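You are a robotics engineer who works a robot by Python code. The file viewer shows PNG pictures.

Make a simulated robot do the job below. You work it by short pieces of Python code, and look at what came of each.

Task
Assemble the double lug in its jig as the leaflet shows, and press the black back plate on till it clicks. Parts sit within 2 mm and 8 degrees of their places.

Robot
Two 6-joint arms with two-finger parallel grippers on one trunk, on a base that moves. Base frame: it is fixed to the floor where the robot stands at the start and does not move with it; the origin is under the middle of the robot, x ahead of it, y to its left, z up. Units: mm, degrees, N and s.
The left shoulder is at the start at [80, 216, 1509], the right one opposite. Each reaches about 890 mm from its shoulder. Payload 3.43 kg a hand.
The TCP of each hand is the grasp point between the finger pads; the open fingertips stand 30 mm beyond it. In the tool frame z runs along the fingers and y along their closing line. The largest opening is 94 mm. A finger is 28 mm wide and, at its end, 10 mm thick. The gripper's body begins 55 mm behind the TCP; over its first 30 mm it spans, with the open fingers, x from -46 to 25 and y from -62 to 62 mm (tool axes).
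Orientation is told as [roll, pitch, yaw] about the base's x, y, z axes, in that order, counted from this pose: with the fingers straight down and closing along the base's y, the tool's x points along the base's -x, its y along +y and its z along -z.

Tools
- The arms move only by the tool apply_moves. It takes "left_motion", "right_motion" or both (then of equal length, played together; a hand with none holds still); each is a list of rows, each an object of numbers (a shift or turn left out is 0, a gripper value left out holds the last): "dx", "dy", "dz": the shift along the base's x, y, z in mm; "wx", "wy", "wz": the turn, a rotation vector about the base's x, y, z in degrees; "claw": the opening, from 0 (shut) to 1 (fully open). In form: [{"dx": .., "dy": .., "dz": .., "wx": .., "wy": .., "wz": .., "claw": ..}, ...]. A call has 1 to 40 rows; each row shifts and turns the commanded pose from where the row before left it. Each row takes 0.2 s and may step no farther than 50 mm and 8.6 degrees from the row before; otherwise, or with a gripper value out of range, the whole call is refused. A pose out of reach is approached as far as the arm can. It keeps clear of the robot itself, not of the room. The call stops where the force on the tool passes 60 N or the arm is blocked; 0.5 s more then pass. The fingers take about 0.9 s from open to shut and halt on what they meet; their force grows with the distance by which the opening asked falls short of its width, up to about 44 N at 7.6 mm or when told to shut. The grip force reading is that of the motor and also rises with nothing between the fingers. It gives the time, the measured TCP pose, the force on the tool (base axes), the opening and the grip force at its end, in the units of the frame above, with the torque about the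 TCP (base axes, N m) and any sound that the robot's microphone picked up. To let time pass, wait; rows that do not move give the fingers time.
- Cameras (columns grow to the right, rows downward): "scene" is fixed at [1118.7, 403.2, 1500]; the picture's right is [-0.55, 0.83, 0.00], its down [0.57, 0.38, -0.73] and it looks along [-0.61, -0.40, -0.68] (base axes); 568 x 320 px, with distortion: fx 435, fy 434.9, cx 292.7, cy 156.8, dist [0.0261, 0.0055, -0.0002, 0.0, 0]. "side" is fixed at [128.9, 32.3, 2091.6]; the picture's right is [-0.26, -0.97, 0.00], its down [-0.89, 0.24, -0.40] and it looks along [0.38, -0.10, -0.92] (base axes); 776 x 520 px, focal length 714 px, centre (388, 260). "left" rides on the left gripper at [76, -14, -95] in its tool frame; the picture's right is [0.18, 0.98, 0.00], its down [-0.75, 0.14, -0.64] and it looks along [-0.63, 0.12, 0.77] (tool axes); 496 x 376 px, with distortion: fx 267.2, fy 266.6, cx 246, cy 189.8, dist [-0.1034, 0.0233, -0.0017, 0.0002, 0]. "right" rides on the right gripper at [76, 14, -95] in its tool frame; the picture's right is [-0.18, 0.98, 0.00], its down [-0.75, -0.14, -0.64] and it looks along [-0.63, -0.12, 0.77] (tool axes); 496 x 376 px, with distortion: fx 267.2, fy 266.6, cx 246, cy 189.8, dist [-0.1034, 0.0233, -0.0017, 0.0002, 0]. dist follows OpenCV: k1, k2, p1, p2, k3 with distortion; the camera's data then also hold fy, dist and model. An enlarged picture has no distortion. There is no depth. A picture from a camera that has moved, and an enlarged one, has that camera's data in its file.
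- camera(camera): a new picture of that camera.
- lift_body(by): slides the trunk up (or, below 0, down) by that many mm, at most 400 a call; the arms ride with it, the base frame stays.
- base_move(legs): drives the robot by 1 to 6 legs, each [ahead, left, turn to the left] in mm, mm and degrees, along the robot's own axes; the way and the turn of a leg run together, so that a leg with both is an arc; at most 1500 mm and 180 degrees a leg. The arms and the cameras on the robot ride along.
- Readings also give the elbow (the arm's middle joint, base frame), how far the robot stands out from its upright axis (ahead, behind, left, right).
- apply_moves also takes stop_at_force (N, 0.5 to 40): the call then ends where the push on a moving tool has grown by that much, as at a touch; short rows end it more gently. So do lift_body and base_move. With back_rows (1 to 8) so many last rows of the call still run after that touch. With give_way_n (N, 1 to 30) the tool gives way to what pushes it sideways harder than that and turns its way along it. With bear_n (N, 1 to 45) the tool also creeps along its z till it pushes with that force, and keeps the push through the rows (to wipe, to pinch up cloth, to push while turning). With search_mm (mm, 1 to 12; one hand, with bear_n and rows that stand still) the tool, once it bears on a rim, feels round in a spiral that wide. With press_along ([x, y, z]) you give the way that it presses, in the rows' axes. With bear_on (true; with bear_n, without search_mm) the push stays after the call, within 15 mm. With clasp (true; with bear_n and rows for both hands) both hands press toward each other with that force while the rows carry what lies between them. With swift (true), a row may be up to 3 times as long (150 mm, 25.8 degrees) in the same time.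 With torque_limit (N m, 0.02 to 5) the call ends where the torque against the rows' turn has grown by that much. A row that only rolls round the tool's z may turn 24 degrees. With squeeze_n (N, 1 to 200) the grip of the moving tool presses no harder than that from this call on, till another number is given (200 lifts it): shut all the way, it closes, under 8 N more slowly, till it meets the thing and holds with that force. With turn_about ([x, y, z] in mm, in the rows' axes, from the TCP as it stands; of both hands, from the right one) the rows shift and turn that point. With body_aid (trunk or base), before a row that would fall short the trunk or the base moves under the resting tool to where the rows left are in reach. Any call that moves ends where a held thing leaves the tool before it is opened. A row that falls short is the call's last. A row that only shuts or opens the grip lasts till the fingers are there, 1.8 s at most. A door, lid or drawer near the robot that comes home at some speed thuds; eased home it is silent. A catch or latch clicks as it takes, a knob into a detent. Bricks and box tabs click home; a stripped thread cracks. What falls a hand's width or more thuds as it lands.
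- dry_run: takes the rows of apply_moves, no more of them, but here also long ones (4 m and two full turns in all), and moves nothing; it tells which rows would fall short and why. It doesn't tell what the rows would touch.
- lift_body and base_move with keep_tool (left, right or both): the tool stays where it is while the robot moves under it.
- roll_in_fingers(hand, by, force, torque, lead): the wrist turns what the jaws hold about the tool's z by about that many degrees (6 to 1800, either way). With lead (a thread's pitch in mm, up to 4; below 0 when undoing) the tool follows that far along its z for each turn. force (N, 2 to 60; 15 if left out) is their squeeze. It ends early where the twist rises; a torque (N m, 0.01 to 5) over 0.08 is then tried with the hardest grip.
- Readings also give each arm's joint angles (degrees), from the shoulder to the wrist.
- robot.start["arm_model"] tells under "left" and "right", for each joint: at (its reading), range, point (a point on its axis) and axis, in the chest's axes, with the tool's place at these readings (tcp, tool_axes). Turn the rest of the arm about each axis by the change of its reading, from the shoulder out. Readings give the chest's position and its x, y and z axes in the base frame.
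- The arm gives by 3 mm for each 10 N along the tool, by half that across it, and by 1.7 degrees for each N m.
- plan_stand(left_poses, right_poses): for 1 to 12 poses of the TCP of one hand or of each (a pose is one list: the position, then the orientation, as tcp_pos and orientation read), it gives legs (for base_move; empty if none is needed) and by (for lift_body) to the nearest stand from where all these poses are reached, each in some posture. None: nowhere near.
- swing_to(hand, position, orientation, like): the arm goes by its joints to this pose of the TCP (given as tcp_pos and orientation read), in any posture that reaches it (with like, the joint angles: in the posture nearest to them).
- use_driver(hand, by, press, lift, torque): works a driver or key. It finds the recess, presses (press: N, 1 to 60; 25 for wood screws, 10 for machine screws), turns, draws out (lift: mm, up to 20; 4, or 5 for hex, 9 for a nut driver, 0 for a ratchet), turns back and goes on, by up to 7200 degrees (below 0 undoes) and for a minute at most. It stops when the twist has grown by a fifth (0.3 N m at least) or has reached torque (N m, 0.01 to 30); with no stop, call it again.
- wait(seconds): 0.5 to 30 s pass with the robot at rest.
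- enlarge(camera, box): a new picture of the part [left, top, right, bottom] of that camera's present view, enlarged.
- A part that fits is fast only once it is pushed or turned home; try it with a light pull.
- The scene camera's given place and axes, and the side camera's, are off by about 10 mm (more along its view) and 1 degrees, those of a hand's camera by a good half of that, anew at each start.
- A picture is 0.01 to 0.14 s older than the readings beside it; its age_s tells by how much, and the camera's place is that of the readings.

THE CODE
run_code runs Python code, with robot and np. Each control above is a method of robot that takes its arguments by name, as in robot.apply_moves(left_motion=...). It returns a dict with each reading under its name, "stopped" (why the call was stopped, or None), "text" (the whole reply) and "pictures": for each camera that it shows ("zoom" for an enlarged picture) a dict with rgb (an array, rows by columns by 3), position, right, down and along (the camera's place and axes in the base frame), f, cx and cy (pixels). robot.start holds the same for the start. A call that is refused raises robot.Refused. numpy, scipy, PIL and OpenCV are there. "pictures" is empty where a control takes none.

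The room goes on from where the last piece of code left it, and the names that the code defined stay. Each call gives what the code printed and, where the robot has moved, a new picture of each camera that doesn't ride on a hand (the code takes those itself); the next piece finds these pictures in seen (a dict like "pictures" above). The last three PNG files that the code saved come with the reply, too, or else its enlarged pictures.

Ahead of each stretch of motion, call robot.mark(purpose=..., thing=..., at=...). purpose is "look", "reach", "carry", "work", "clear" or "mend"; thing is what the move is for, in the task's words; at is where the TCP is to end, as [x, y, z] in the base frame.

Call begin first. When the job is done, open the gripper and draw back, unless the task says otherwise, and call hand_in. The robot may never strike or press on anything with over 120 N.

Request:
begin()

```text
The code runs in /workdir/runs/start0.
time: 0.0
left_tcp_pos: [534.4, 349.8, 1072.2]
left_orientation: [0.0, 0.0, 0.0]
left_ft_force: [0.4, 0.1, 0.5]
left_wrist_torque: [-0.01, 0.0, -0.01]
left_finger_gap: 93.9
left_grip_force: 0.0
left_joint angles: [16.5, 21.4, 0.0, 92.1, 0.0, -113.5, -16.5]
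left_elbow: [240.1, 265.2, 1185.9]
right_tcp_pos: [528.2, -152.8, 1027.3]
right_orientation: [0.0, 0.0, 0.0]
right_ft_force: [0.3, 0.0, 0.3]
right_wrist_torque: [-0.01, -0.02, 0.0]
right_finger_gap: 93.8
right_grip_force: 0.1
right_joint angles: [-8.0, 16.4, 0.0, 91.3, 0.0, -107.7, 8.0]
right_elbow: [215.1, -195.9, 1168.0]
trunk travel left (down, up): [-840.0, 0.0]
robot x, y, heading: [0.6, -1.4, -0.1]
stands out: [582.0, 332.0, 412.0, 304.0]
chest position: [0.5, -1.1, 1507.8]
chest axes: [[1.0, 0.0, -0.0003], [0.0, 1.0, 0.0], [0.0003, 0.0, 1.0]]
at 0 s; pictures: scene, side
```

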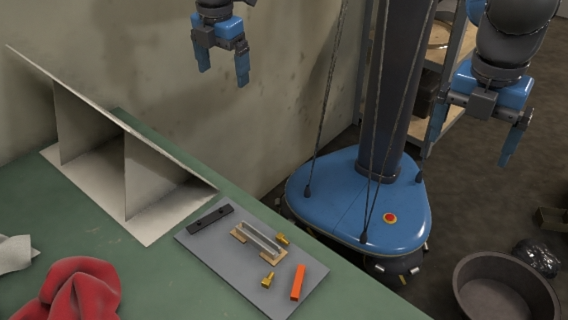

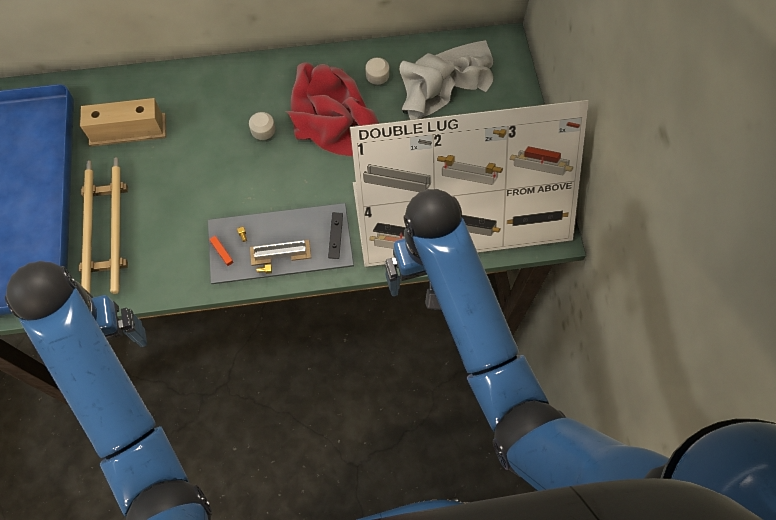

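```python
from PIL import Image
def sv(p,n): Image.fromarray(np.asarray(p['rgb']).astype('uint8')).save(n)
r=robot.enlarge(camera='side',box=[345,95,595,270]); z1=r['pictures']['zoom']; sv(z1,'a.png')
r=robot.enlarge(camera='side',box=[200,190,360,297]); z2=r['pictures']['zoom']; sv(z2,'b.png')
r=robot.enlarge(camera='scene',box=[165,190,345,320]); z3=r['pictures']['zoom']; sv(z3,'c.png')
for z in (z1,z2,z3): print({k:(v if k!='rgb' else np.asarray(v).shape) for k,v in z.items()})
print(robot.start.keys()); print(robot.start['arm_model'])
```

```text
{'position': array([ 128.9,   32.3, 2091.6]), 'right': array([-0.2609, -0.9654,  0.    ]), 'down': array([-0.8858,  0.2394, -0.3975]), 'along': array([ 0.3838, -0.1037, -0.9176]), 'f': 2122.6, 'cx': 144.3, 'cy': 490.3, 'age_s': 0.121, 'rgb': (520, 776, 3)}
{'position': array([ 128.9,   32.3, 2091.6]), 'right': array([-0.2609, -0.9654,  0.    ]), 'down': array([-0.8858,  0.2394, -0.3975]), 'along': array([ 0.3838, -0.1037, -0.9176]), 'f': 3464.6, 'cx': 911.8, 'cy': 340.0, 'age_s': 0.121, 'rgb': (520, 776, 3)}
{'position': array([1118.7,  403.2, 1500. ]), 'right': array([-0.5544,  0.8323,  0.    ]), 'down': array([ 0.5698,  0.3796, -0.7289]), 'along': array([-0.6066, -0.4041, -0.6846]), 'f': 1072.5, 'cx': 376.4, 'cy': -81.9, 'age_s': 0.088, 'rgb': (319, 568, 3)}
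dict_keys(['stopped', 'text', 'time', 'left_tcp_pos', 'left_orientation', 'left_ft_force', 'left_wrist_torque', 'left_finger_gap', 'left_grip_force', 'left_joint angles', 'left_elbow', 'right_tcp_pos', 'right_orientation', 'right_ft_force', 'right_wrist_torque', 'right_finger_gap', 'right_grip_force', 'right_joint angles', 'right_elbow', 'trunk travel left (down, up)', 'robot x, y, heading', 'stands out', 'chest position', 'chest axes', 'pictures', 'arm_model'])
{'left': {'at': [16.54, 21.42, 0.0, 92.12, 0.0, -113.54, -16.54], 'range': [[-107.0, 107.0], [-66.0, 124.0], [0.0, 0.0], [2.0, 147.0], [-164.0, 164.0], [-115.0, 115.0], [-172.0, 172.0]], 'point': [[79.6, 215.6, 102.1], [79.6, 215.6, 0.2], [117.7, 226.9, -101.0], [239.6, 263.1, -323.6], [343.1, 293.8, -316.9], [532.9, 350.2, -230.6], [532.9, 350.2, -300.6]], 'axis': [[-0.0003, 0.0, 1.0], [0.2847, -0.9586, 0.0], [0.0, 0.0, 0.0], [0.2847, -0.9586, 0.0], [-0.8787, -0.261, -0.3996], [0.2847, -0.9586, 0.0], [-0.0002, -0.0001, 1.0]], 'slides': [False, False, False, False, False, False, False], 'tcp': [532.9, 350.2, -435.6], 'tool_axes': [[-1.0, 0.0, -0.0002], [0.0, 1.0, 0.0001], [0.0002, 0.0001, -1.0]]}, 'right': {'at': [-8.04, 16.39, 0.0, 91.26, 0.0, -107.65, 8.04], 'range': [[-107.0, 107.0], [-66.0, 124.0], [0.0, 0.0], [2.0, 147.0], [-164.0, 164.0], [-115.0, 115.0], [-172.0, 172.0]], 'point': [[79.6, -215.7, 102.1], [79.6, -215.7, 0.2], [110.0, -211.4, -104.1], [216.2, -196.4, -337.0], [323.2, -181.3, -341.4], [526.9, -152.5, -275.9], [526.9, -152.5, -345.9]], 'axis': [[0.0003, 0.0, -1.0], [0.1398, -0.9902, 0.0], [0.0, 0.0, 0.0], [0.1398, -0.9902, 0.0], [0.9435, 0.1332, 0.3035], [0.1398, -0.9902, 0.0], [0.0003, 0.0, -1.0]], 'slides': [False, False, False, False, False, False, False], 'tcp': [527.0, -152.5, -480.9], 'tool_axes':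 [[-1.0, 0.0, -0.0003], [0.0, 1.0, 0.0], [0.0003, 0.0, -1.0]]}}
at 0 s; pictures: a.png, b.png, c.png
```

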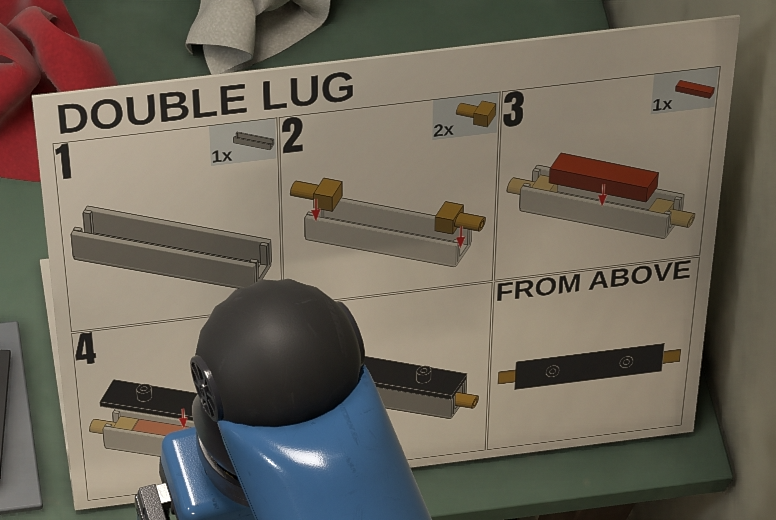

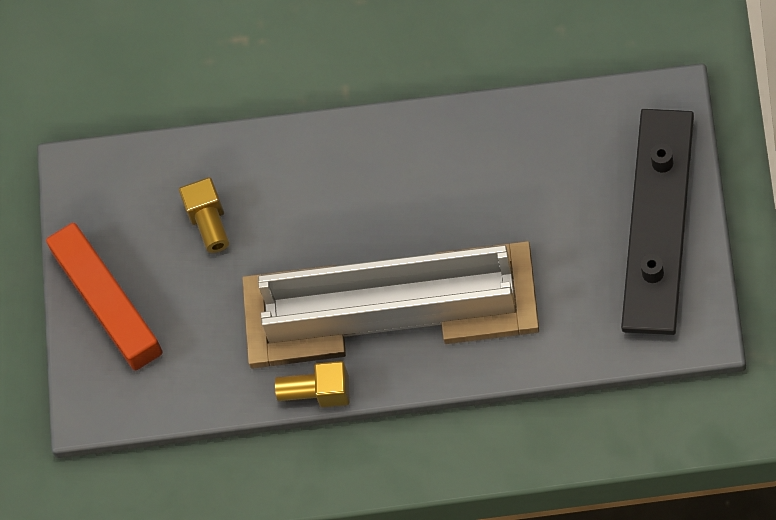

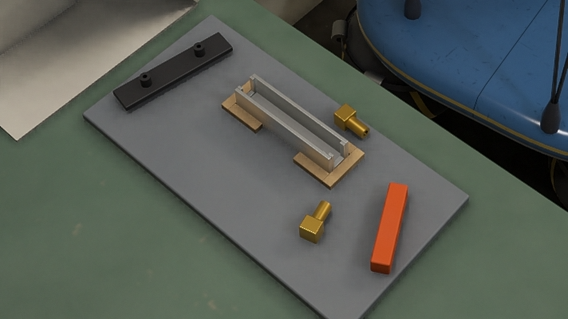

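```python
r=robot.enlarge(camera='side',box=[425,115,515,195]); sv(r['pictures']['zoom'],'a.png')
r=robot.enlarge(camera='side',box=[495,110,590,190]); sv(r['pictures']['zoom'],'b.png')
r=robot.enlarge(camera='side',box=[355,185,515,260]); sv(r['pictures']['zoom'],'c.png')
```

```text
at 0 s; pictures: a.png, b.png, c.png
```

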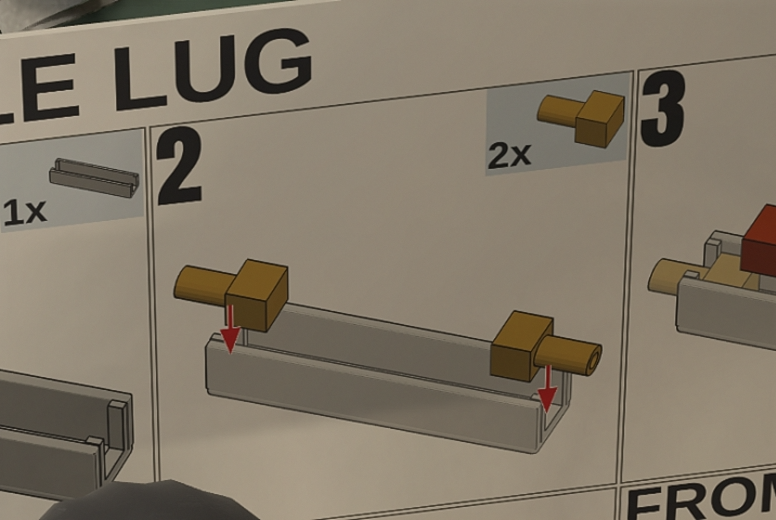

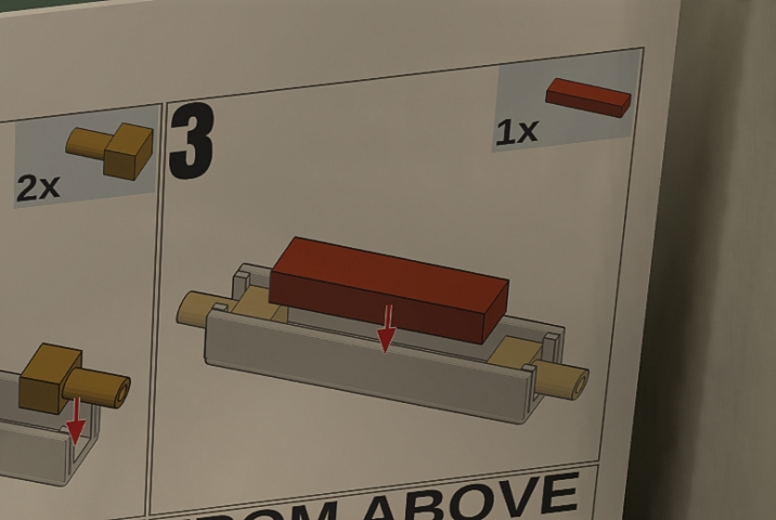

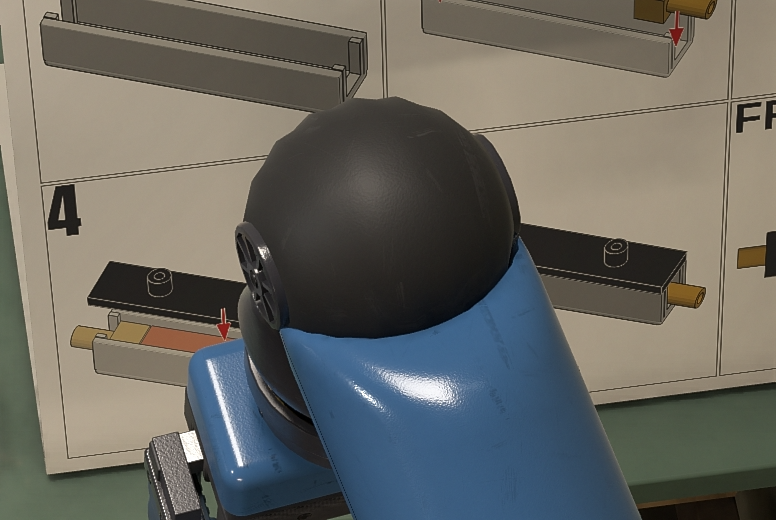

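```python
pl=robot.camera(camera='left')['pictures']['left']; sv(pl,'a.png')
pr=robot.camera(camera='right')['pictures']['right']; sv(pr,'b.png')
r=robot.enlarge(camera='side',box=[228,218,318,278]); z4=r['pictures']['zoom']; sv(z4,'c.png')
for z in (pl,pr,z4): print({k:(v if k!='rgb' else np.asarray(v).shape) for k,v in z.items()})
```

```text
{'position': array([ 456.5,  335.3, 1168.9]), 'right': array([-0.1849,  0.9828,  0.0016]), 'down': array([0.754 , 0.1407, 0.6416]), 'along': array([ 0.6303,  0.1198, -0.767 ]), 'f': 267.2, 'cx': 246.0, 'cy': 189.8, 'fy': 266.6, 'dist': array([-0.1034,  0.0233, -0.0017,  0.0002,  0.    ]), 'model': 'radial', 'age_s': 0.02, 'rgb': (376, 496, 3)}
{'position': array([ 451.7, -138.6, 1121.4]), 'right': array([ 1.854e-01,  9.827e-01, -3.000e-04]), 'down': array([ 0.7535, -0.1419,  0.6419]), 'along': array([ 0.6308, -0.1192, -0.7668]), 'f': 267.2, 'cx': 246.0, 'cy': 189.8, 'fy': 266.6, 'dist': array([-0.1034,  0.0233, -0.0017,  0.0002,  0.    ]), 'model': 'radial', 'age_s': 0.034, 'rgb': (376, 496, 3)}
{'position': array([ 128.9,   32.3, 2091.6]), 'right': array([-0.2609, -0.9654,  0.    ]), 'down': array([-0.8858,  0.2394, -0.3975]), 'along': array([ 0.3838, -0.1037, -0.9176]), 'f': 6159.2, 'cx': 1379.6, 'cy': 363.5, 'age_s': 0.121, 'rgb': (520, 776, 3)}
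at 0 s; pictures: a.png, b.png, c.png
```

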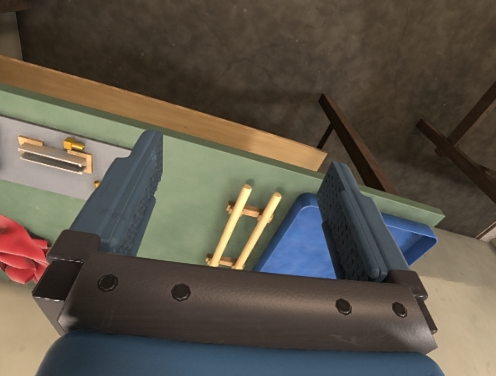

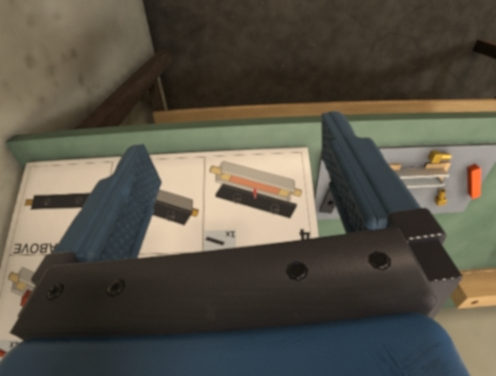

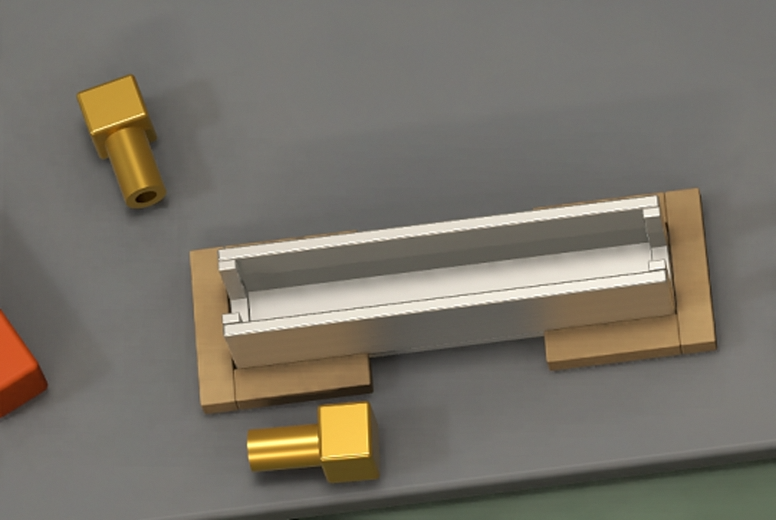

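```python
r=robot.enlarge(camera='right',box=[150,140,320,260]); sv(r['pictures']['zoom'],'a.png')
r=robot.enlarge(camera='right',box=[380,130,496,218]); z5=r['pictures']['zoom']; sv(z5,'b.png')
r=robot.enlarge(camera='left',box=[0,112,116,200]); z6=r['pictures']['zoom']; sv(z6,'c.png')
for z in (z5,z6): print({k:(v if k!='rgb' else np.asarray(v).shape) for k,v in z.items()})
```

```text
{'position': array([ 451.7, -138.6, 1121.4]), 'right': array([ 1.854e-01,  9.827e-01, -3.000e-04]), 'down': array([ 0.7535, -0.1419,  0.6419]), 'along': array([ 0.6308, -0.1192, -0.7668]), 'f': 978.2, 'cx': -503.7, 'cy': 248.9, 'age_s': 0.034, 'rgb': (375, 496, 3)}
{'position': array([ 456.5,  335.3, 1168.9]), 'right': array([-0.1849,  0.9828,  0.0016]), 'down': array([0.754 , 0.1407, 0.6416]), 'along': array([ 0.6303,  0.1198, -0.767 ]), 'f': 975.6, 'cx': 982.6, 'cy': 321.0, 'age_s': 0.02, 'rgb': (375, 496, 3)}
at 0 s; pictures: a.png, b.png, c.png
```

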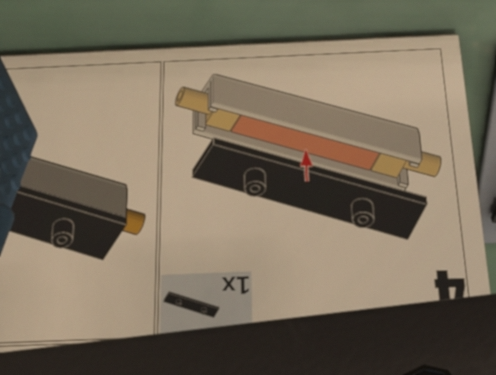

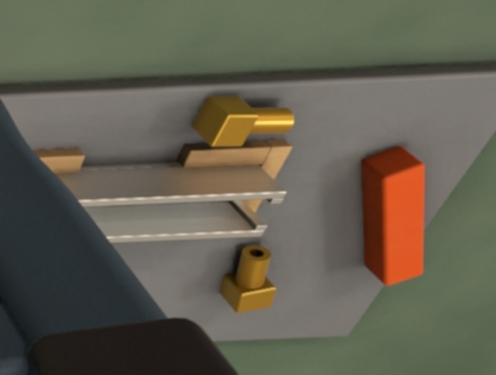

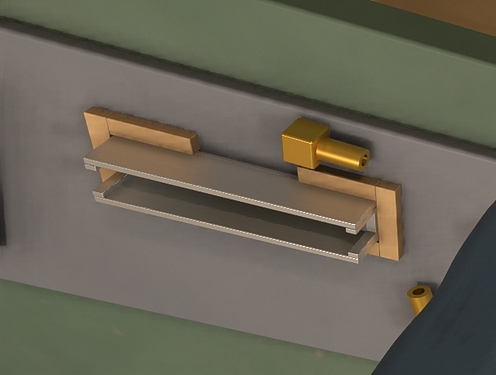

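```python
r=robot.enlarge(camera='scene',box=[212,215,307,268]); z7=r['pictures']['zoom']; 
r=robot.enlarge(camera='scene',box=[232,253,327,306]); z8=r['pictures']['zoom']; 
r=robot.enlarge(camera='scene',box=[165,192,260,245]); z9=r['pictures']['zoom']; 
def sv2(p,n,k=2): 
    im=Image.fromarray(np.asarray(p['rgb']).astype('uint8')); im.resize((im.width*k,im.height*k),Image.LANCZOS).save(n)
sv2(z7,'a.png');sv2(z8,'b.png');sv2(z9,'c.png')
for z in (z7,z8,z9): print({k:(v if k!='rgb' else np.asarray(v).shape) for k,v in z.items()})
```

```text
{'position': array([1118.7,  403.2, 1500. ]), 'right': array([-0.5544,  0.8323,  0.    ]), 'down': array([ 0.5698,  0.3796, -0.7289]), 'along': array([-0.6066, -0.4041, -0.6846]), 'f': 2602.8, 'cx': 482.2, 'cy': -346.7, 'age_s': 0.088, 'rgb': (319, 568, 3)}
{'position': array([1118.7,  403.2, 1500. ]), 'right': array([-0.5544,  0.8323,  0.    ]), 'down': array([ 0.5698,  0.3796, -0.7289]), 'along': array([-0.6066, -0.4041, -0.6846]), 'f': 2605.1, 'cx': 362.8, 'cy': -573.7, 'age_s': 0.088, 'rgb': (319, 568, 3)}
{'position': array([1118.7,  403.2, 1500. ]), 'right': array([-0.5544,  0.8323,  0.    ]), 'down': array([ 0.5698,  0.3796, -0.7289]), 'along': array([-0.6066, -0.4041, -0.6846]), 'f': 2609.6, 'cx': 764.0, 'cy': -210.2, 'age_s': 0.088, 'rgb': (319, 568, 3)}
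at 0 s; pictures: a.png, b.png, c.png
```

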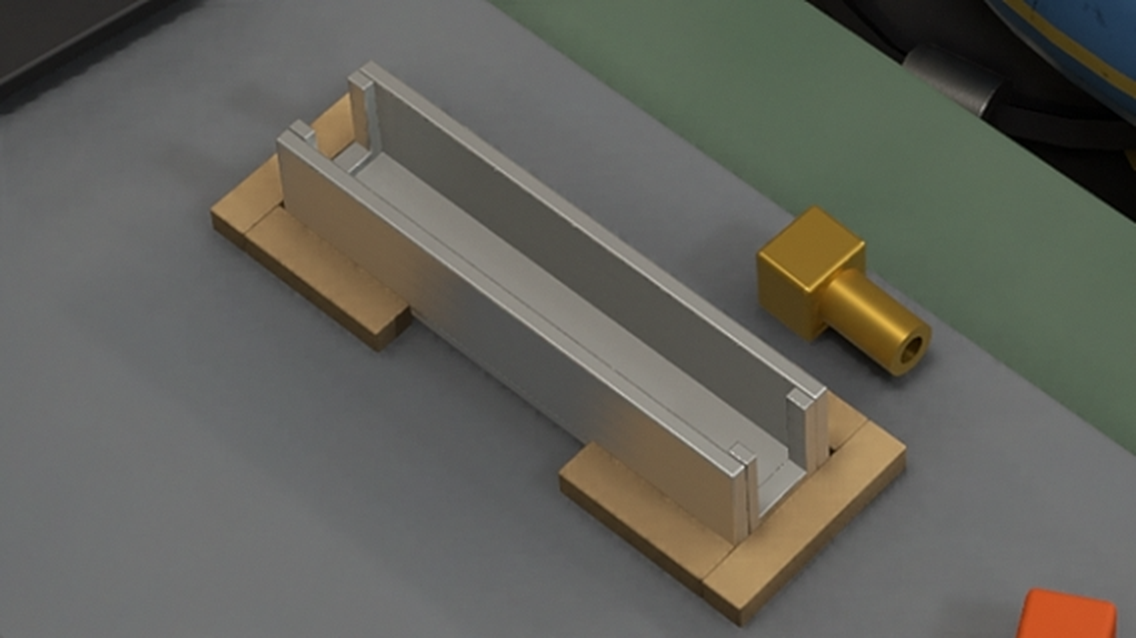

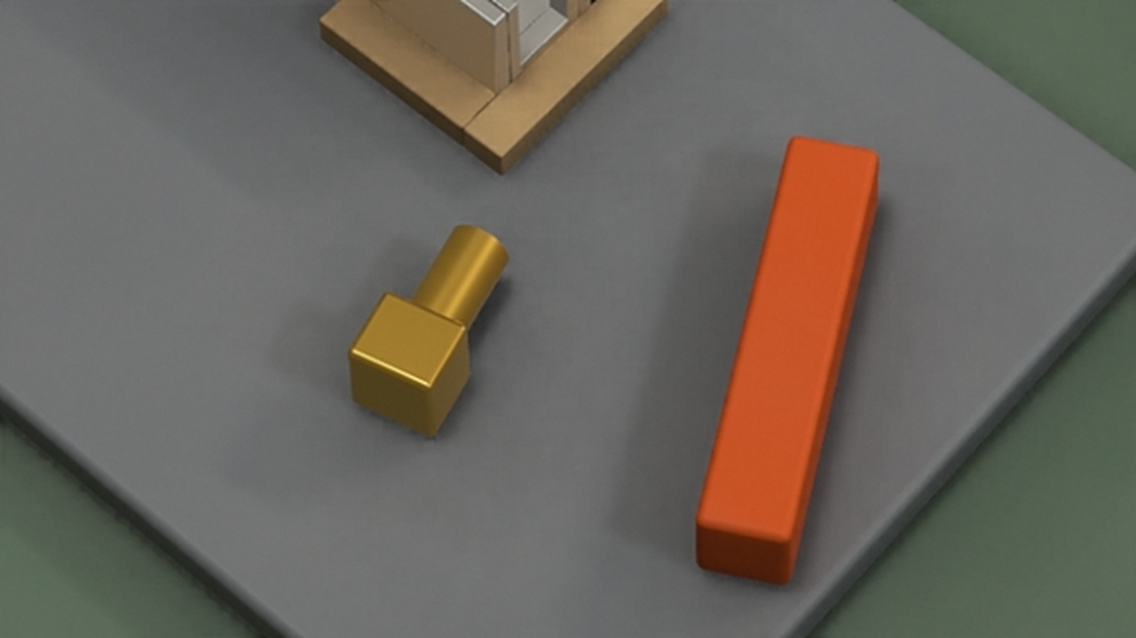

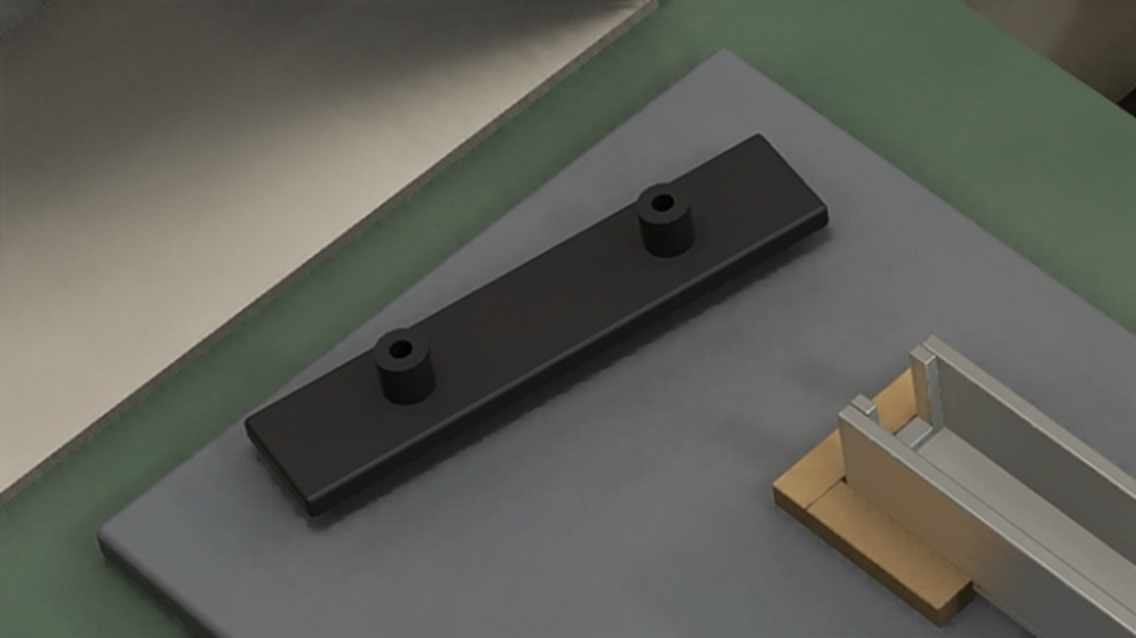

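```python
from scipy.optimize import least_squares
from scipy.spatial.transform import Rotation as Rot
import cv2
np.set_printoptions(precision=2,suppress=True,linewidth=150)
def camR(p): return np.array([p['right'],p['down'],p['along']],float)
def proj(p,X,d=np.zeros(6)):
    R=camR(p); Xc=(np.atleast_2d(X)-p['position'])@R.T
    Xc=Rot.from_rotvec(np.radians(d[3:])).apply(Xc-d[:3])
    x=Xc[:,0]/Xc[:,2]; y=Xc[:,1]/Xc[:,2]
    if 'dist' in p:
        k1,k2,p1,p2,k3=p['dist']; r2=x*x+y*y; s=1+k1*r2+k2*r2*r2+k3*r2**3
        x,y=x*s+2*p1*x*y+p2*(r2+2*x*x), y*s+p1*(r2+2*y*y)+2*p2*x*y
    return np.c_[p['f']*x+p['cx'],p.get('fy',p['f'])*y+p['cy']]
h=lambda u,v:(u/2,v/2)
obs=[
('hNR','side',z4,(667,278)),('hNR','scene',z7,h(372,62)),('hNR','left',z6,(84,158)),
('hNL','side',z4,(225,336)),('hNL','scene',z7,h(828,391)),('hNL','left',z6,(358,224)),('hNL','right',z5,(286,192)),
('hFL','side',z4,(219,251)),('hFL','scene',z7,h(736,476)),('hFL','left',z6,(357,264)),('hFL','right',z5,(261,236)),
('hFR','side',z4,(657,197)),('hFR','scene',z7,h(277,138)),('hFR','left',z6,(95,198)),
('jNR','side',z4,(717,342)),('jNR','left',z6,(83,112)),
('jNL','side',z4,(201,405)),('jNL','scene',z7,h(906,447)),('jNL','left',z6,(396,189)),('jNL','right',z5,(291,145)),
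('jFL','side',z4,(190,251)),('jFL','scene',z7,h(741,608)),('jFL','left',z6,(399,261)),
('jFR','side',z4,(698,188)),('jFR','scene',z7,h(211,208)),
('mFL','side',z2,(38,146)),('mFL','right',z5,(349,334)),
('mFR','side',z2,(705,65)),('mFR','scene',z9,h(98,533)),
('mNR','side',z2,(745,366)),('mNR','scene',z9,h(724,48)),
('mNL','side',z2,(53,453)),('mNL','scene',z3,(469,196)),
('bossF','side',z2,(661,153)),('bossF','scene',z9,h(401,349)),
('bossN','side',z2,(651.5,264)),('bossN','scene',z9,h(663,203)),
('pFL','side',z2,(641,109)),('pFL','scene',z9,h(309,501)),
('pFR','side',z2,(694,111)),('pFR','scene',z9,h(245,422)),
('pNL','side',z2,(621,329)),('pNL','scene',z9,h(828,206)),
('pNR','side',z2,(675,331)),('pNR','scene',z9,h(760,132)),
# nut 1 (near)
('n1NL','side',z4,(321,462)),('n1NL','scene',z7,h(866,243)),('n1NL','left',z6,(312,143)),
('n1NR','side',z4,(371,459)),('n1NR','scene',z7,h(815,205)),('n1NR','left',z6,(281,134)),
('n1FL','side',z4,(319,405)),('n1FL','scene',z7,h(809,293)),('n1FL','left',z6,(314,169)),
('n1FR','side',z4,(367,402)),('n1FR','scene',z7,h(757,254)),('n1FR','left',z6,(284,161)),
('n1tip','scene',z7,h(912,349)),('n1tip','left',z6,(366,160)),
# nut 2 (far)
('n2FL','side',z4,(78,92)),('n2FL','scene',z8,h(429,387)),
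('n2FR','side',z4,(133,73)),('n2FR','scene',z8,h(349,352)),
('n2NL','side',z4,(91,134)),('n2NL','scene',z8,h(468,325)),
('n2NR','side',z4,(146,115)),('n2NR','scene',z8,h(388,292)),
('n2tip','side',z4,(146,196)),('n2tip','right',z5,(257,253)),
# orange
('oFL','side',z2,(46,238)),('oFL','scene',z8,h(793,541)),
('oFR','side',z2,(73,222)),('oFR','scene',z8,h(696,522)),
('oNL','side',z2,(131,360)),('oNL','scene',z8,h(880,151)),
('oNR','side',z2,(158,342)),('oNR','scene',z8,h(791,135)),
]
cams=['side','scene','left','right']
def bundle(obs,extra=None):
    names=list(dict.fromkeys(o[0] for o in obs))
    def unpack(x): return {c:x[6*i:6*i+6] for i,c in enumerate(cams)},{n:x[24+3*i:27+3*i] for i,n in enumerate(names)}
    def res(x):
        D,P=unpack(x); r=[]
        for n,c,p,uv in obs: r+=list((proj(p,P[n],D[c])[0]-uv)/1.2)
        for c in cams:
            s=1 if c in('side','scene') else .55
            r+=list(D[c]/(np.array([6,6,10,.6,.6,.6])*s))
        if extra: r+=extra(P,D)
        return np.array(r)
    x0=np.r_[np.zeros(24),np.tile([650,100,800],len(names))]
    s=least_squares(res,x0,loss='soft_l1')
    return (*unpack(s.x),s)
def flat(P,D):
    r=[]
    for g in (['hNR','hNL','hFL','hFR'],['jNR','jNL','jFL','jFR'],['mFL','mFR','mNR','mNL'],['pFL','pFR','pNL','pNR'],['oFL','oFR','oNL','oNR']):
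        z=np.array([P[k][2] for k in g]); r+=list((z-z.mean())/0.2)
    return r
D,P,s=bundle(obs,flat)
print(D, s.cost)
for k,v in P.items(): print(k,v)
```

```text
{'side': array([  1.74,  -1.1 , -12.12,   0.08,  -0.73,  -0.18]), 'scene': array([-4.12, -0.88,  2.62, -0.27, -0.57, -0.53]), 'left': array([-0.49, -5.01,  1.33, -0.31, -0.22,  0.28]), 'right': array([ 4.25,  1.92, -0.57, -0.01, -0.11, -0.13])} 20.719036176454694
hNR [716.12  21.25 823.6 ]
hNL [728.82 120.9  823.51]
hFL [749.8  117.81 823.69]
hFR [736.62  18.5  823.61]
jNR [705.58  13.55 806.55]
jNL [721.15 130.43 806.47]
jFL [759.8  125.33 806.61]
jFR [744.55   8.85 806.6 ]
mFL [844.98 196.7  799.71]
mFR [808.68 -82.01 799.68]
mNR [669.83 -63.66 799.7 ]
mNL [706.68 214.6  799.69]
bossF [763.22 -52.77 819.58]
bossN [715.39 -36.88 819.35]
pFL [790.03 -50.47 809.84]
pFR [783.48 -70.98 809.77]
pNL [694.86 -18.62 809.81]
pNR [688.11 -39.29 809.8 ]
n1NL [696.75 106.53 814.81]
n1NR [694.7   95.4  814.66]
n1FL [710.23 104.22 814.99]
n1FR [708.23  93.37 815.11]
n1tip [706.32 121.87 808.38]
n2FL [802.24 141.91 815.15]
n2FR [803.83 128.7  814.96]
n2NL [790.8  140.99 815.28]
n2NR [792.49 127.8  814.88]
n2tip [775.5  132.37 808.1 ]
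oFL [793.8  199.35 814.31]
oFR [798.65 186.53 814.3 ]
oNL [731.79 175.88 814.25]
oNR [736.74 163.31 814.27]
at 0 s; pictures: none, as the robot has not moved
```

```python
r=robot.enlarge(camera='scene',box=[160,10,300,95]); zf1=r['pictures']['zoom']; sv2(zf1,'a.png')
r=robot.enlarge(camera='scene',box=[390,75,568,178]); zf2=r['pictures']['zoom']; sv2(zf2,'b.png')
r=robot.enlarge(camera='left',box=[60,100,420,300]); zf3=r['pictures']['zoom']; sv2(zf3,'c.png')
for z in (zf1,zf2,zf3): print({k:(v if k!='rgb' else np.asarray(v).shape) for k,v in z.items()})
```

```text
{'position': array([1118.7,  403.2, 1500. ]), 'right': array([-0.55,  0.83,  0.  ]), 'down': array([ 0.57,  0.38, -0.73]), 'along': array([-0.61, -0.4 , -0.68]), 'f': 1636.9, 'cx': 519.1, 'cy': 550.7, 'age_s': 0.088, 'rgb': (319, 568, 3)}
{'position': array([1118.7,  403.2, 1500. ]), 'right': array([-0.55,  0.83,  0.  ]), 'down': array([ 0.57,  0.38, -0.73]), 'along': array([-0.61, -0.4 , -0.68]), 'f': 1351.0, 'cx': -289.6, 'cy': 253.3, 'age_s': 0.088, 'rgb': (319, 568, 3)}
{'position': array([ 456.5,  335.3, 1168.9]), 'right': array([-0.18,  0.98,  0.  ]), 'down': array([0.75, 0.14, 0.64]), 'along': array([ 0.63,  0.12, -0.77]), 'f': 344.7, 'cx': 257.0, 'cy': 172.4, 'age_s': 0.02, 'rgb': (375, 496, 3)}
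at 0 s; pictures: a.png, b.png, c.png
```

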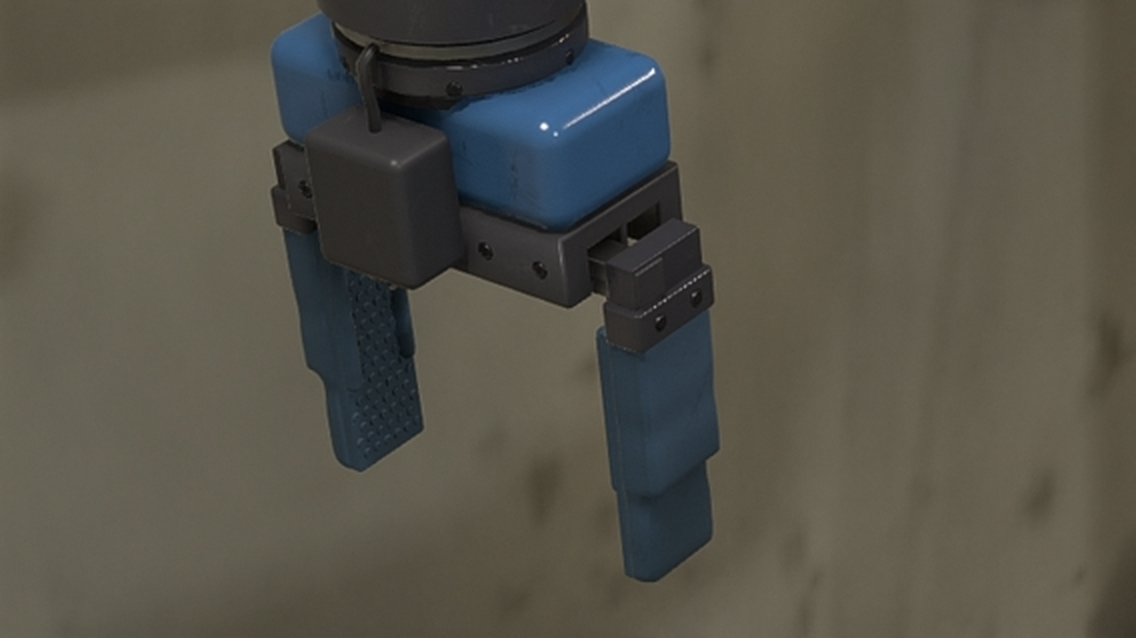

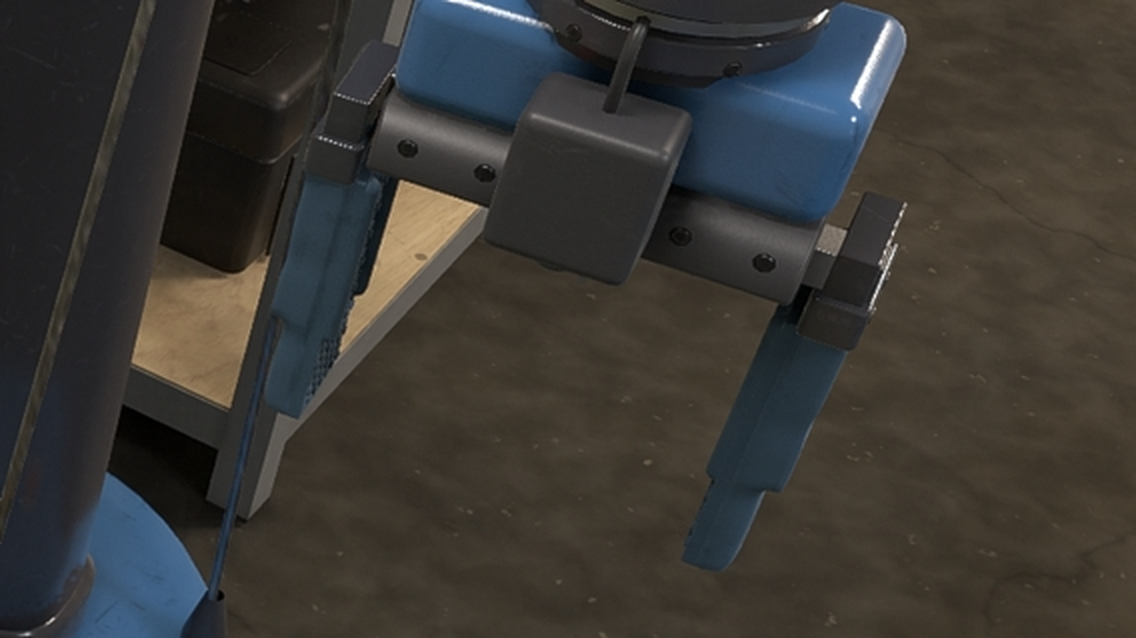

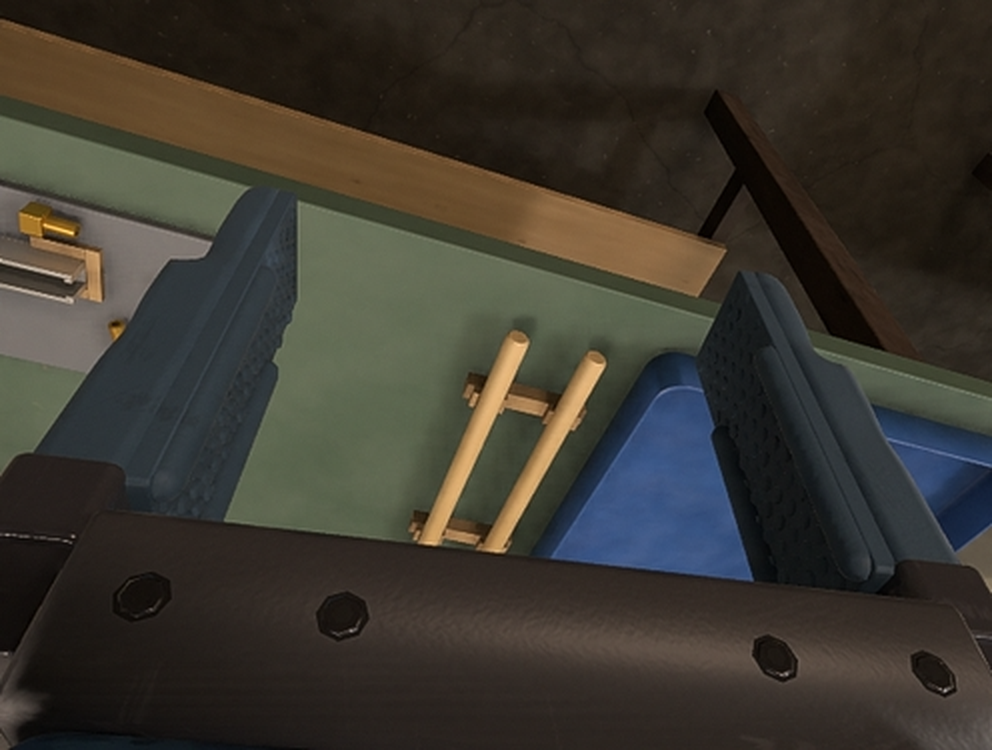

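```python
def ray(p,uv,d=np.zeros(6)):
    uv=np.array(uv,float)
    if 'dist' in p:
        K=np.array([[p['f'],0,p['cx']],[0,p['fy'],p['cy']],[0,0,1]])
        x,y=cv2.undistortPoints(uv.reshape(1,1,2),K,np.array(p['dist'],float))[0,0]
    else: x,y=(uv[0]-p['cx'])/p['f'],(uv[1]-p['cy'])/p['f']
    R=camR(p); dc=Rot.from_rotvec(np.radians(d[3:])).inv().apply([x,y,1])
    Ri=np.linalg.inv(R)
    return np.array(p['position'])+Ri@d[:3], Ri@dc
def onz(p,uv,z,d=np.zeros(6)):
    o,v=ray(p,uv,d); return o+v*(z-o[2])/v[2]
S0=robot.start['pictures']['side']; C0=robot.start['pictures']['scene']
bl=onz(z1,(76,510),794,D['side']); br=onz(z1,(694,431),794,D['side']); print('leaflet bottom',bl,br)
print('scene base corners',onz(C0,(147,247),794,D['scene']),onz(C0,(220,191),794,D['scene']),onz(C0,(39,152),794,D['scene']))
def tri(rs):
    A=np.zeros((3,3));b=np.zeros(3)
    for o,v in rs:
        v=v/np.linalg.norm(v);M=np.eye(3)-np.outer(v,v);A+=M;b+=M@o
    X=np.linalg.solve(A,b); return X,[round(float(np.linalg.norm(np.cross(X-o,v/np.linalg.norm(v)))),2) for o,v in rs]
tr,e=tri([ray(z1,(739,15),D['side']),ray(C0,(5,45),D['scene'])]); print('top right',tr,e)
tl=onz(z1,(33,95),tr[2],D['side']); print('top left',tl)
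print('table edge',onz(S0,(150,315),792,D['side']),onz(S0,(585,255),792,D['side']),onz(S0,(0,335),792,D['side']))
print('wall', onz(S0,(527,25),792,D['side']))
poses=[[707,126,836,0,0,80],[741,135,839,0,0,82.6],[771,132,836,0,0,6],[724,4,839,0,0,82.6],[765,181,840,0,0,20.7],[733,70,856,0,0,82.6],[739,-45,835,0,0,-18.5],[739,-45,900,0,0,-18.5],[771,132,900,0,0,6]]
print(robot.plan_stand(left_poses=poses)['text'])
```

```text
leaflet bottom [663.62 -85.28 794.  ] [ 608.77 -506.63  794.  ]
scene base corners [ 851.79 -110.57  794.  ] [661.74 -86.84 794.  ] [ 797.25 -529.77  794.  ]
top right [ 759.02 -523.76 1058.94] [0.29, 0.29]
top left [ 814.6  -104.64 1058.94]
table edge [676.16 340.14 792.  ] [ 572.06 -518.64  792.  ] [711.47 619.85 792.  ]
wall [1156.44 -607.21  792.  ]
legs: [[300.0, -75.0, 0.0]]
by: -100.0
at 0 s; pictures: scene, side
```

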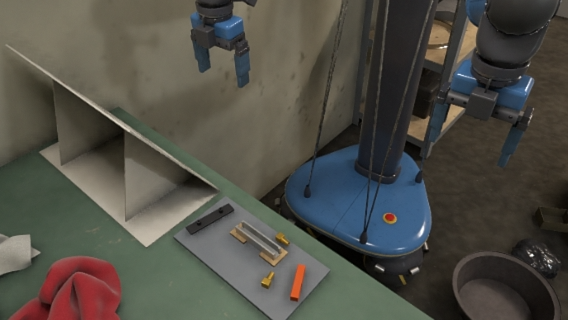

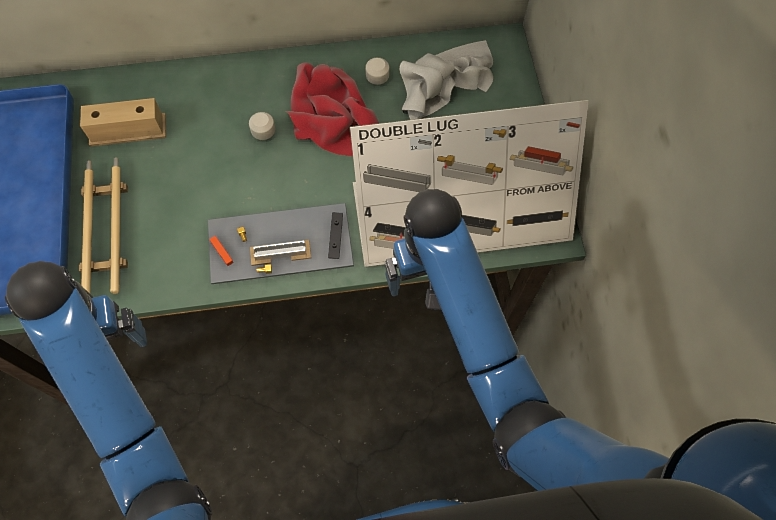

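```python
for n,uv,z in [('bucket rim L',(452,283),150),('bucket rim T',(495,251),150),('bucket rim L0',(452,283),0),('bucket rim L3',(452,283),300),('bag',(515,250),50),('base front',(385,258),200),('base right',(286,195),200),('base left',(432,220),200),('wheel',(400,283),50),('shelf',(425,160),0),('shelf2',(357,123),0),('wall',(260,200),0)]:
    print(n,onz(C0,uv,z,D['scene']))
r=robot.enlarge(camera='scene',box=[250,130,568,320]); sv2(r['pictures']['zoom'],'a.png')
```

```text
bucket rim L [140.41 421.09 150.  ]
bucket rim T [-75.16 510.8  150.  ]
bucket rim L0 [ 31.6  423.62   0.  ]
bucket rim L3 [249.22 418.57 300.  ]
bag [-211.37  583.24   50.  ]
base front [208.02 194.11 200.  ]
base right [ 149.94 -259.95  200.  ]
base left [-44.56 273.29 200.  ]
wheel [173.17 261.84  50.  ]
shelf [-573.54   92.86    0.  ]
shelf2 [-656.   -326.89    0.  ]
wall [  90.75 -444.14    0.  ]
at 0 s; pictures: a.png
```

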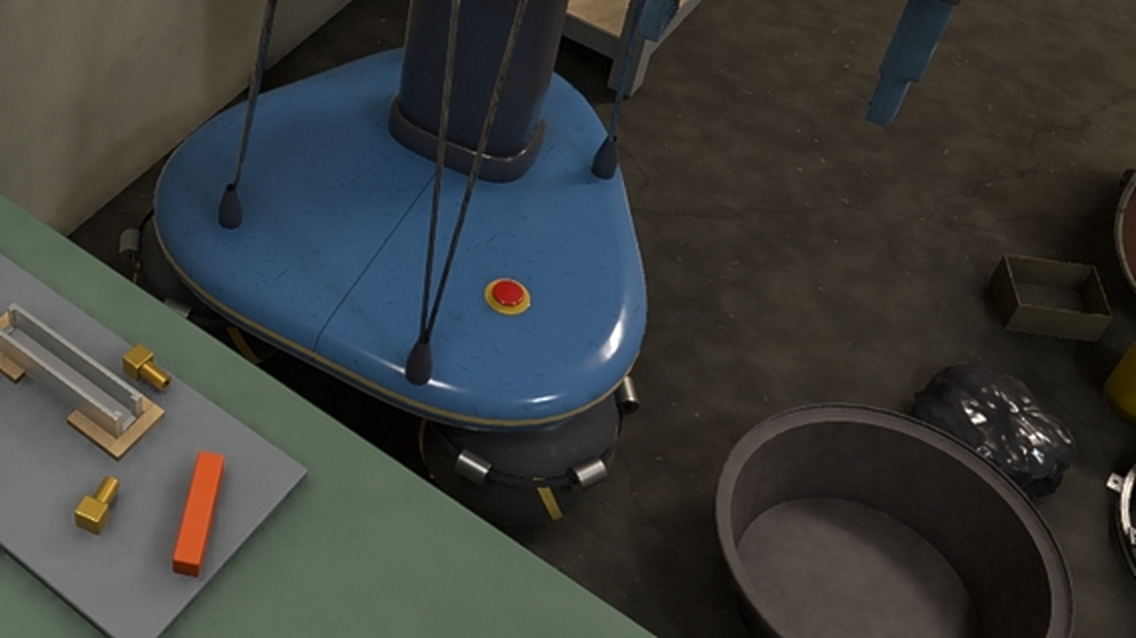

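```python
robot.mark(purpose='reach',thing='far brass nut of the double lug',at=[807,136,972])
r=robot.base_move(legs=[[140,142,-30]]); print(r['text'])
print(r['left_tcp_pos'],r['right_tcp_pos'])
if r['stopped'] is None and r['right_tcp_pos'][0]<600 and r['left_tcp_pos'][1]>60:
    r=robot.lift_body(by=-100); print(r['text'])
last=r
```

```text
time: 2.5
left_tcp_pos: [808.9, 132.8, 1071.4]
left_orientation: [0.0, 0.1, -30.3]
left_ft_force: [-0.4, -0.2, 0.0]
left_wrist_torque: [-0.02, 0.03, -0.02]
left_finger_gap: 93.9
left_grip_force: 0.0
left_joint angles: [16.6, 21.4, 0.0, 92.1, 0.0, -113.6, -16.6]
left_elbow: [511.2, 201.5, 1182.8]
right_tcp_pos: [550.7, -299.2, 1026.6]
right_orientation: [0.1, 0.1, -30.2]
right_ft_force: [0.2, -0.2, -0.5]
right_wrist_torque: [0.0, 0.02, -0.02]
right_finger_gap: 93.8
right_grip_force: 0.0
right_joint angles: [-8.0, 16.4, 0.0, 91.2, 0.0, -107.7, 8.0]
right_elbow: [257.3, -183.0, 1173.0]
trunk travel left (down, up): [-840.0, 0.0]
robot x, y, heading: [166.6, 100.9, -30.4]
stands out: [583.0, 382.0, 413.0, 375.0]
chest position: [172.9, 97.1, 1509.8]
chest axes: [[0.8645, -0.5026, -0.0012], [0.5026, 0.8645, -0.0006], [0.0013, -0.0001, 1.0]]
[808.9, 132.8, 1071.4] [550.7, -299.2, 1026.6]
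time: 4.3
left_tcp_pos: [808.0, 134.1, 972.2]
left_orientation: [0.0, 0.0, -30.3]
left_ft_force: [0.0, 0.2, -1.2]
left_wrist_torque: [0.03, -0.01, 0.02]
left_finger_gap: 93.9
left_grip_force: 0.0
left_joint angles: [16.6, 21.5, 0.0, 92.1, 0.0, -113.6, -16.6]
left_elbow: [512.2, 202.6, 1084.1]
right_tcp_pos: [548.9, -299.1, 927.6]
right_orientation: [0.1, 0.0, -30.2]
right_ft_force: [0.4, -0.1, -0.1]
right_wrist_torque: [-0.02, -0.01, 0.02]
right_finger_gap: 93.8
right_grip_force: 0.1
right_joint angles: [-8.0, 16.4, 0.0, 91.4, 0.0, -107.7, 8.0]
right_elbow: [259.6, -182.9, 1069.5]
trunk travel left (down, up): [-740.0, 100.0]
robot x, y, heading: [166.4, 100.9, -30.4]
stands out: [582.0, 382.0, 413.0, 375.0]
chest position: [170.3, 98.7, 1409.2]
chest axes: [[0.8645, -0.5026, -0.0001], [0.5026, 0.8645, 0.0], [0.0001, 0.0, 1.0]]
at 4 s; pictures: scene, side
```

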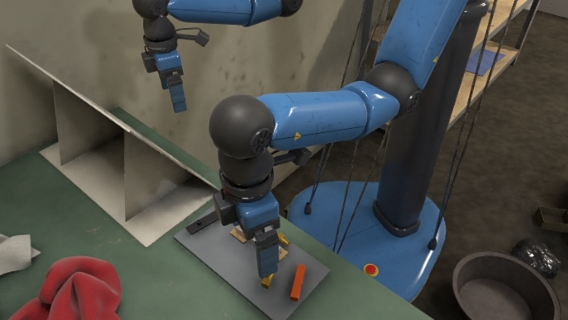

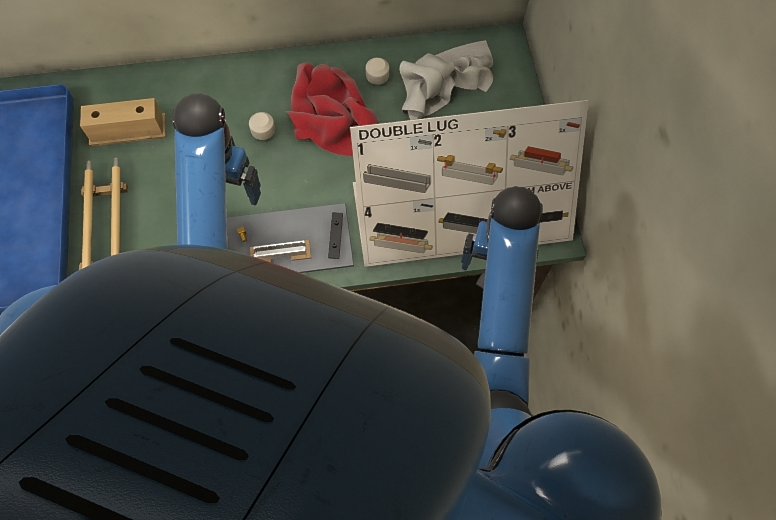

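```python
def cam(c='left'): return robot.camera(camera=c)['pictures'][c]
def zoom(c,box): return robot.enlarge(camera=c,box=[int(b) for b in box])['pictures']['zoom']
def zoomat(c,X,w,pic=None):
    p=pic or cam(c); u,v=proj(p,np.array(X,float),D[c])[0]; H,W=np.asarray(p['rgb']).shape[:2]; hh=w*H/W
    l=np.clip(u-w/2,0,W-w); t=np.clip(v-hh/2,0,H-hh)
    return zoom(c,[l,t,l+w,t+hh])
L1=cam(); sv2(L1,'a.png')
zz=zoom('side',[360,190,500,270]); sv(zz,'b.png')
print({k:v for k,v in L1.items() if k!='rgb'})
```

```text
{'position': array([ 734.2,  158.5, 1069.3]), 'right': array([0.33, 0.94, 0.  ]), 'down': array([ 0.72, -0.26,  0.64]), 'along': array([ 0.6 , -0.21, -0.77]), 'f': 267.2, 'cx': 246.0, 'cy': 189.8, 'fy': 266.6, 'dist': array([-0.1 ,  0.02, -0.  ,  0.  ,  0.  ]), 'model': 'radial', 'age_s': 0.049}
at 4 s; pictures: a.png, b.png
```

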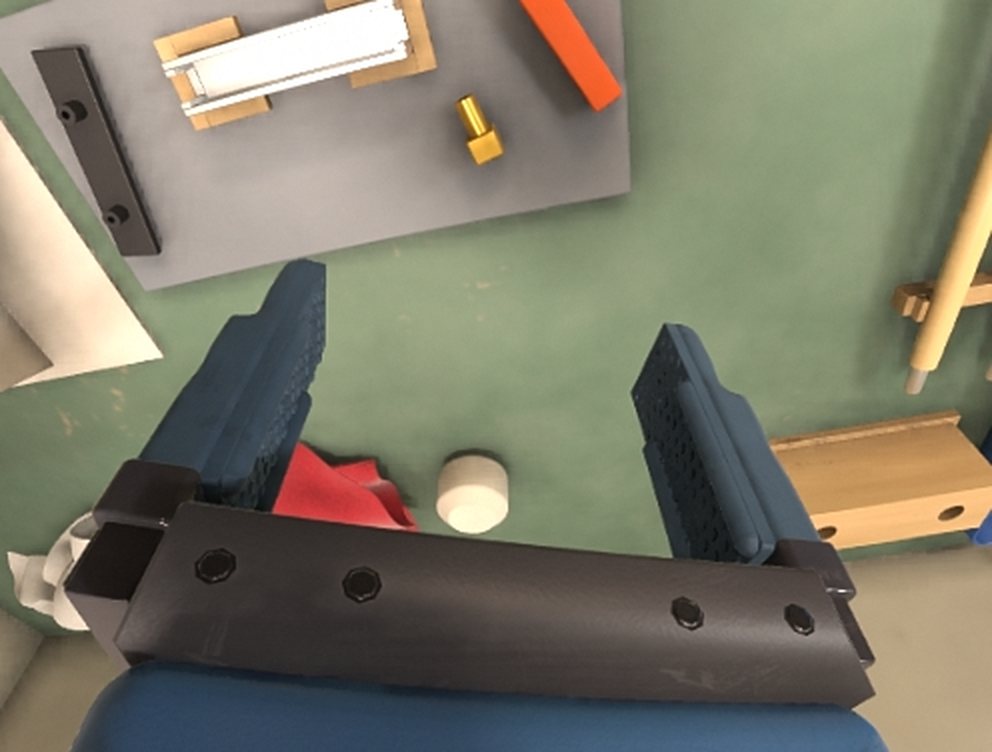

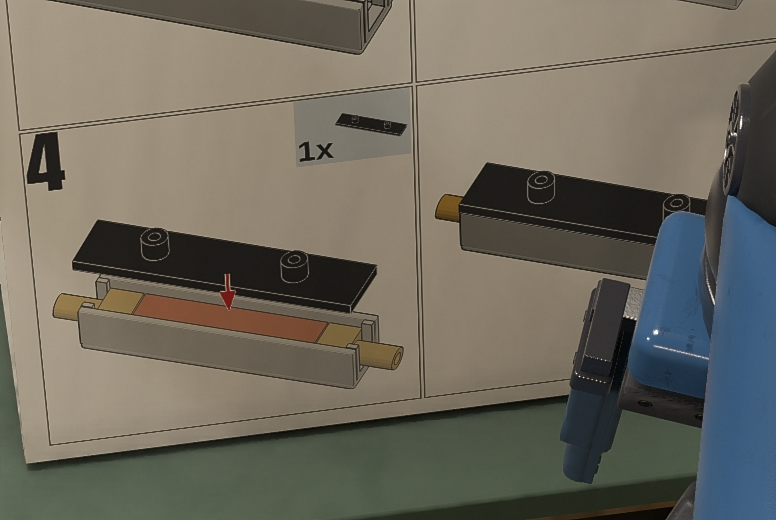

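```python
a1=zoom('left',[60,0,230,128]); sv2(a1,'a.png')
a2=zoom('left',[200,0,330,100]); sv2(a2,'b.png')
a3=zoom('left',[0,10,150,150]); sv2(a3,'c.png')
```

```text
at 4 s; pictures: a.png, b.png, c.png
```

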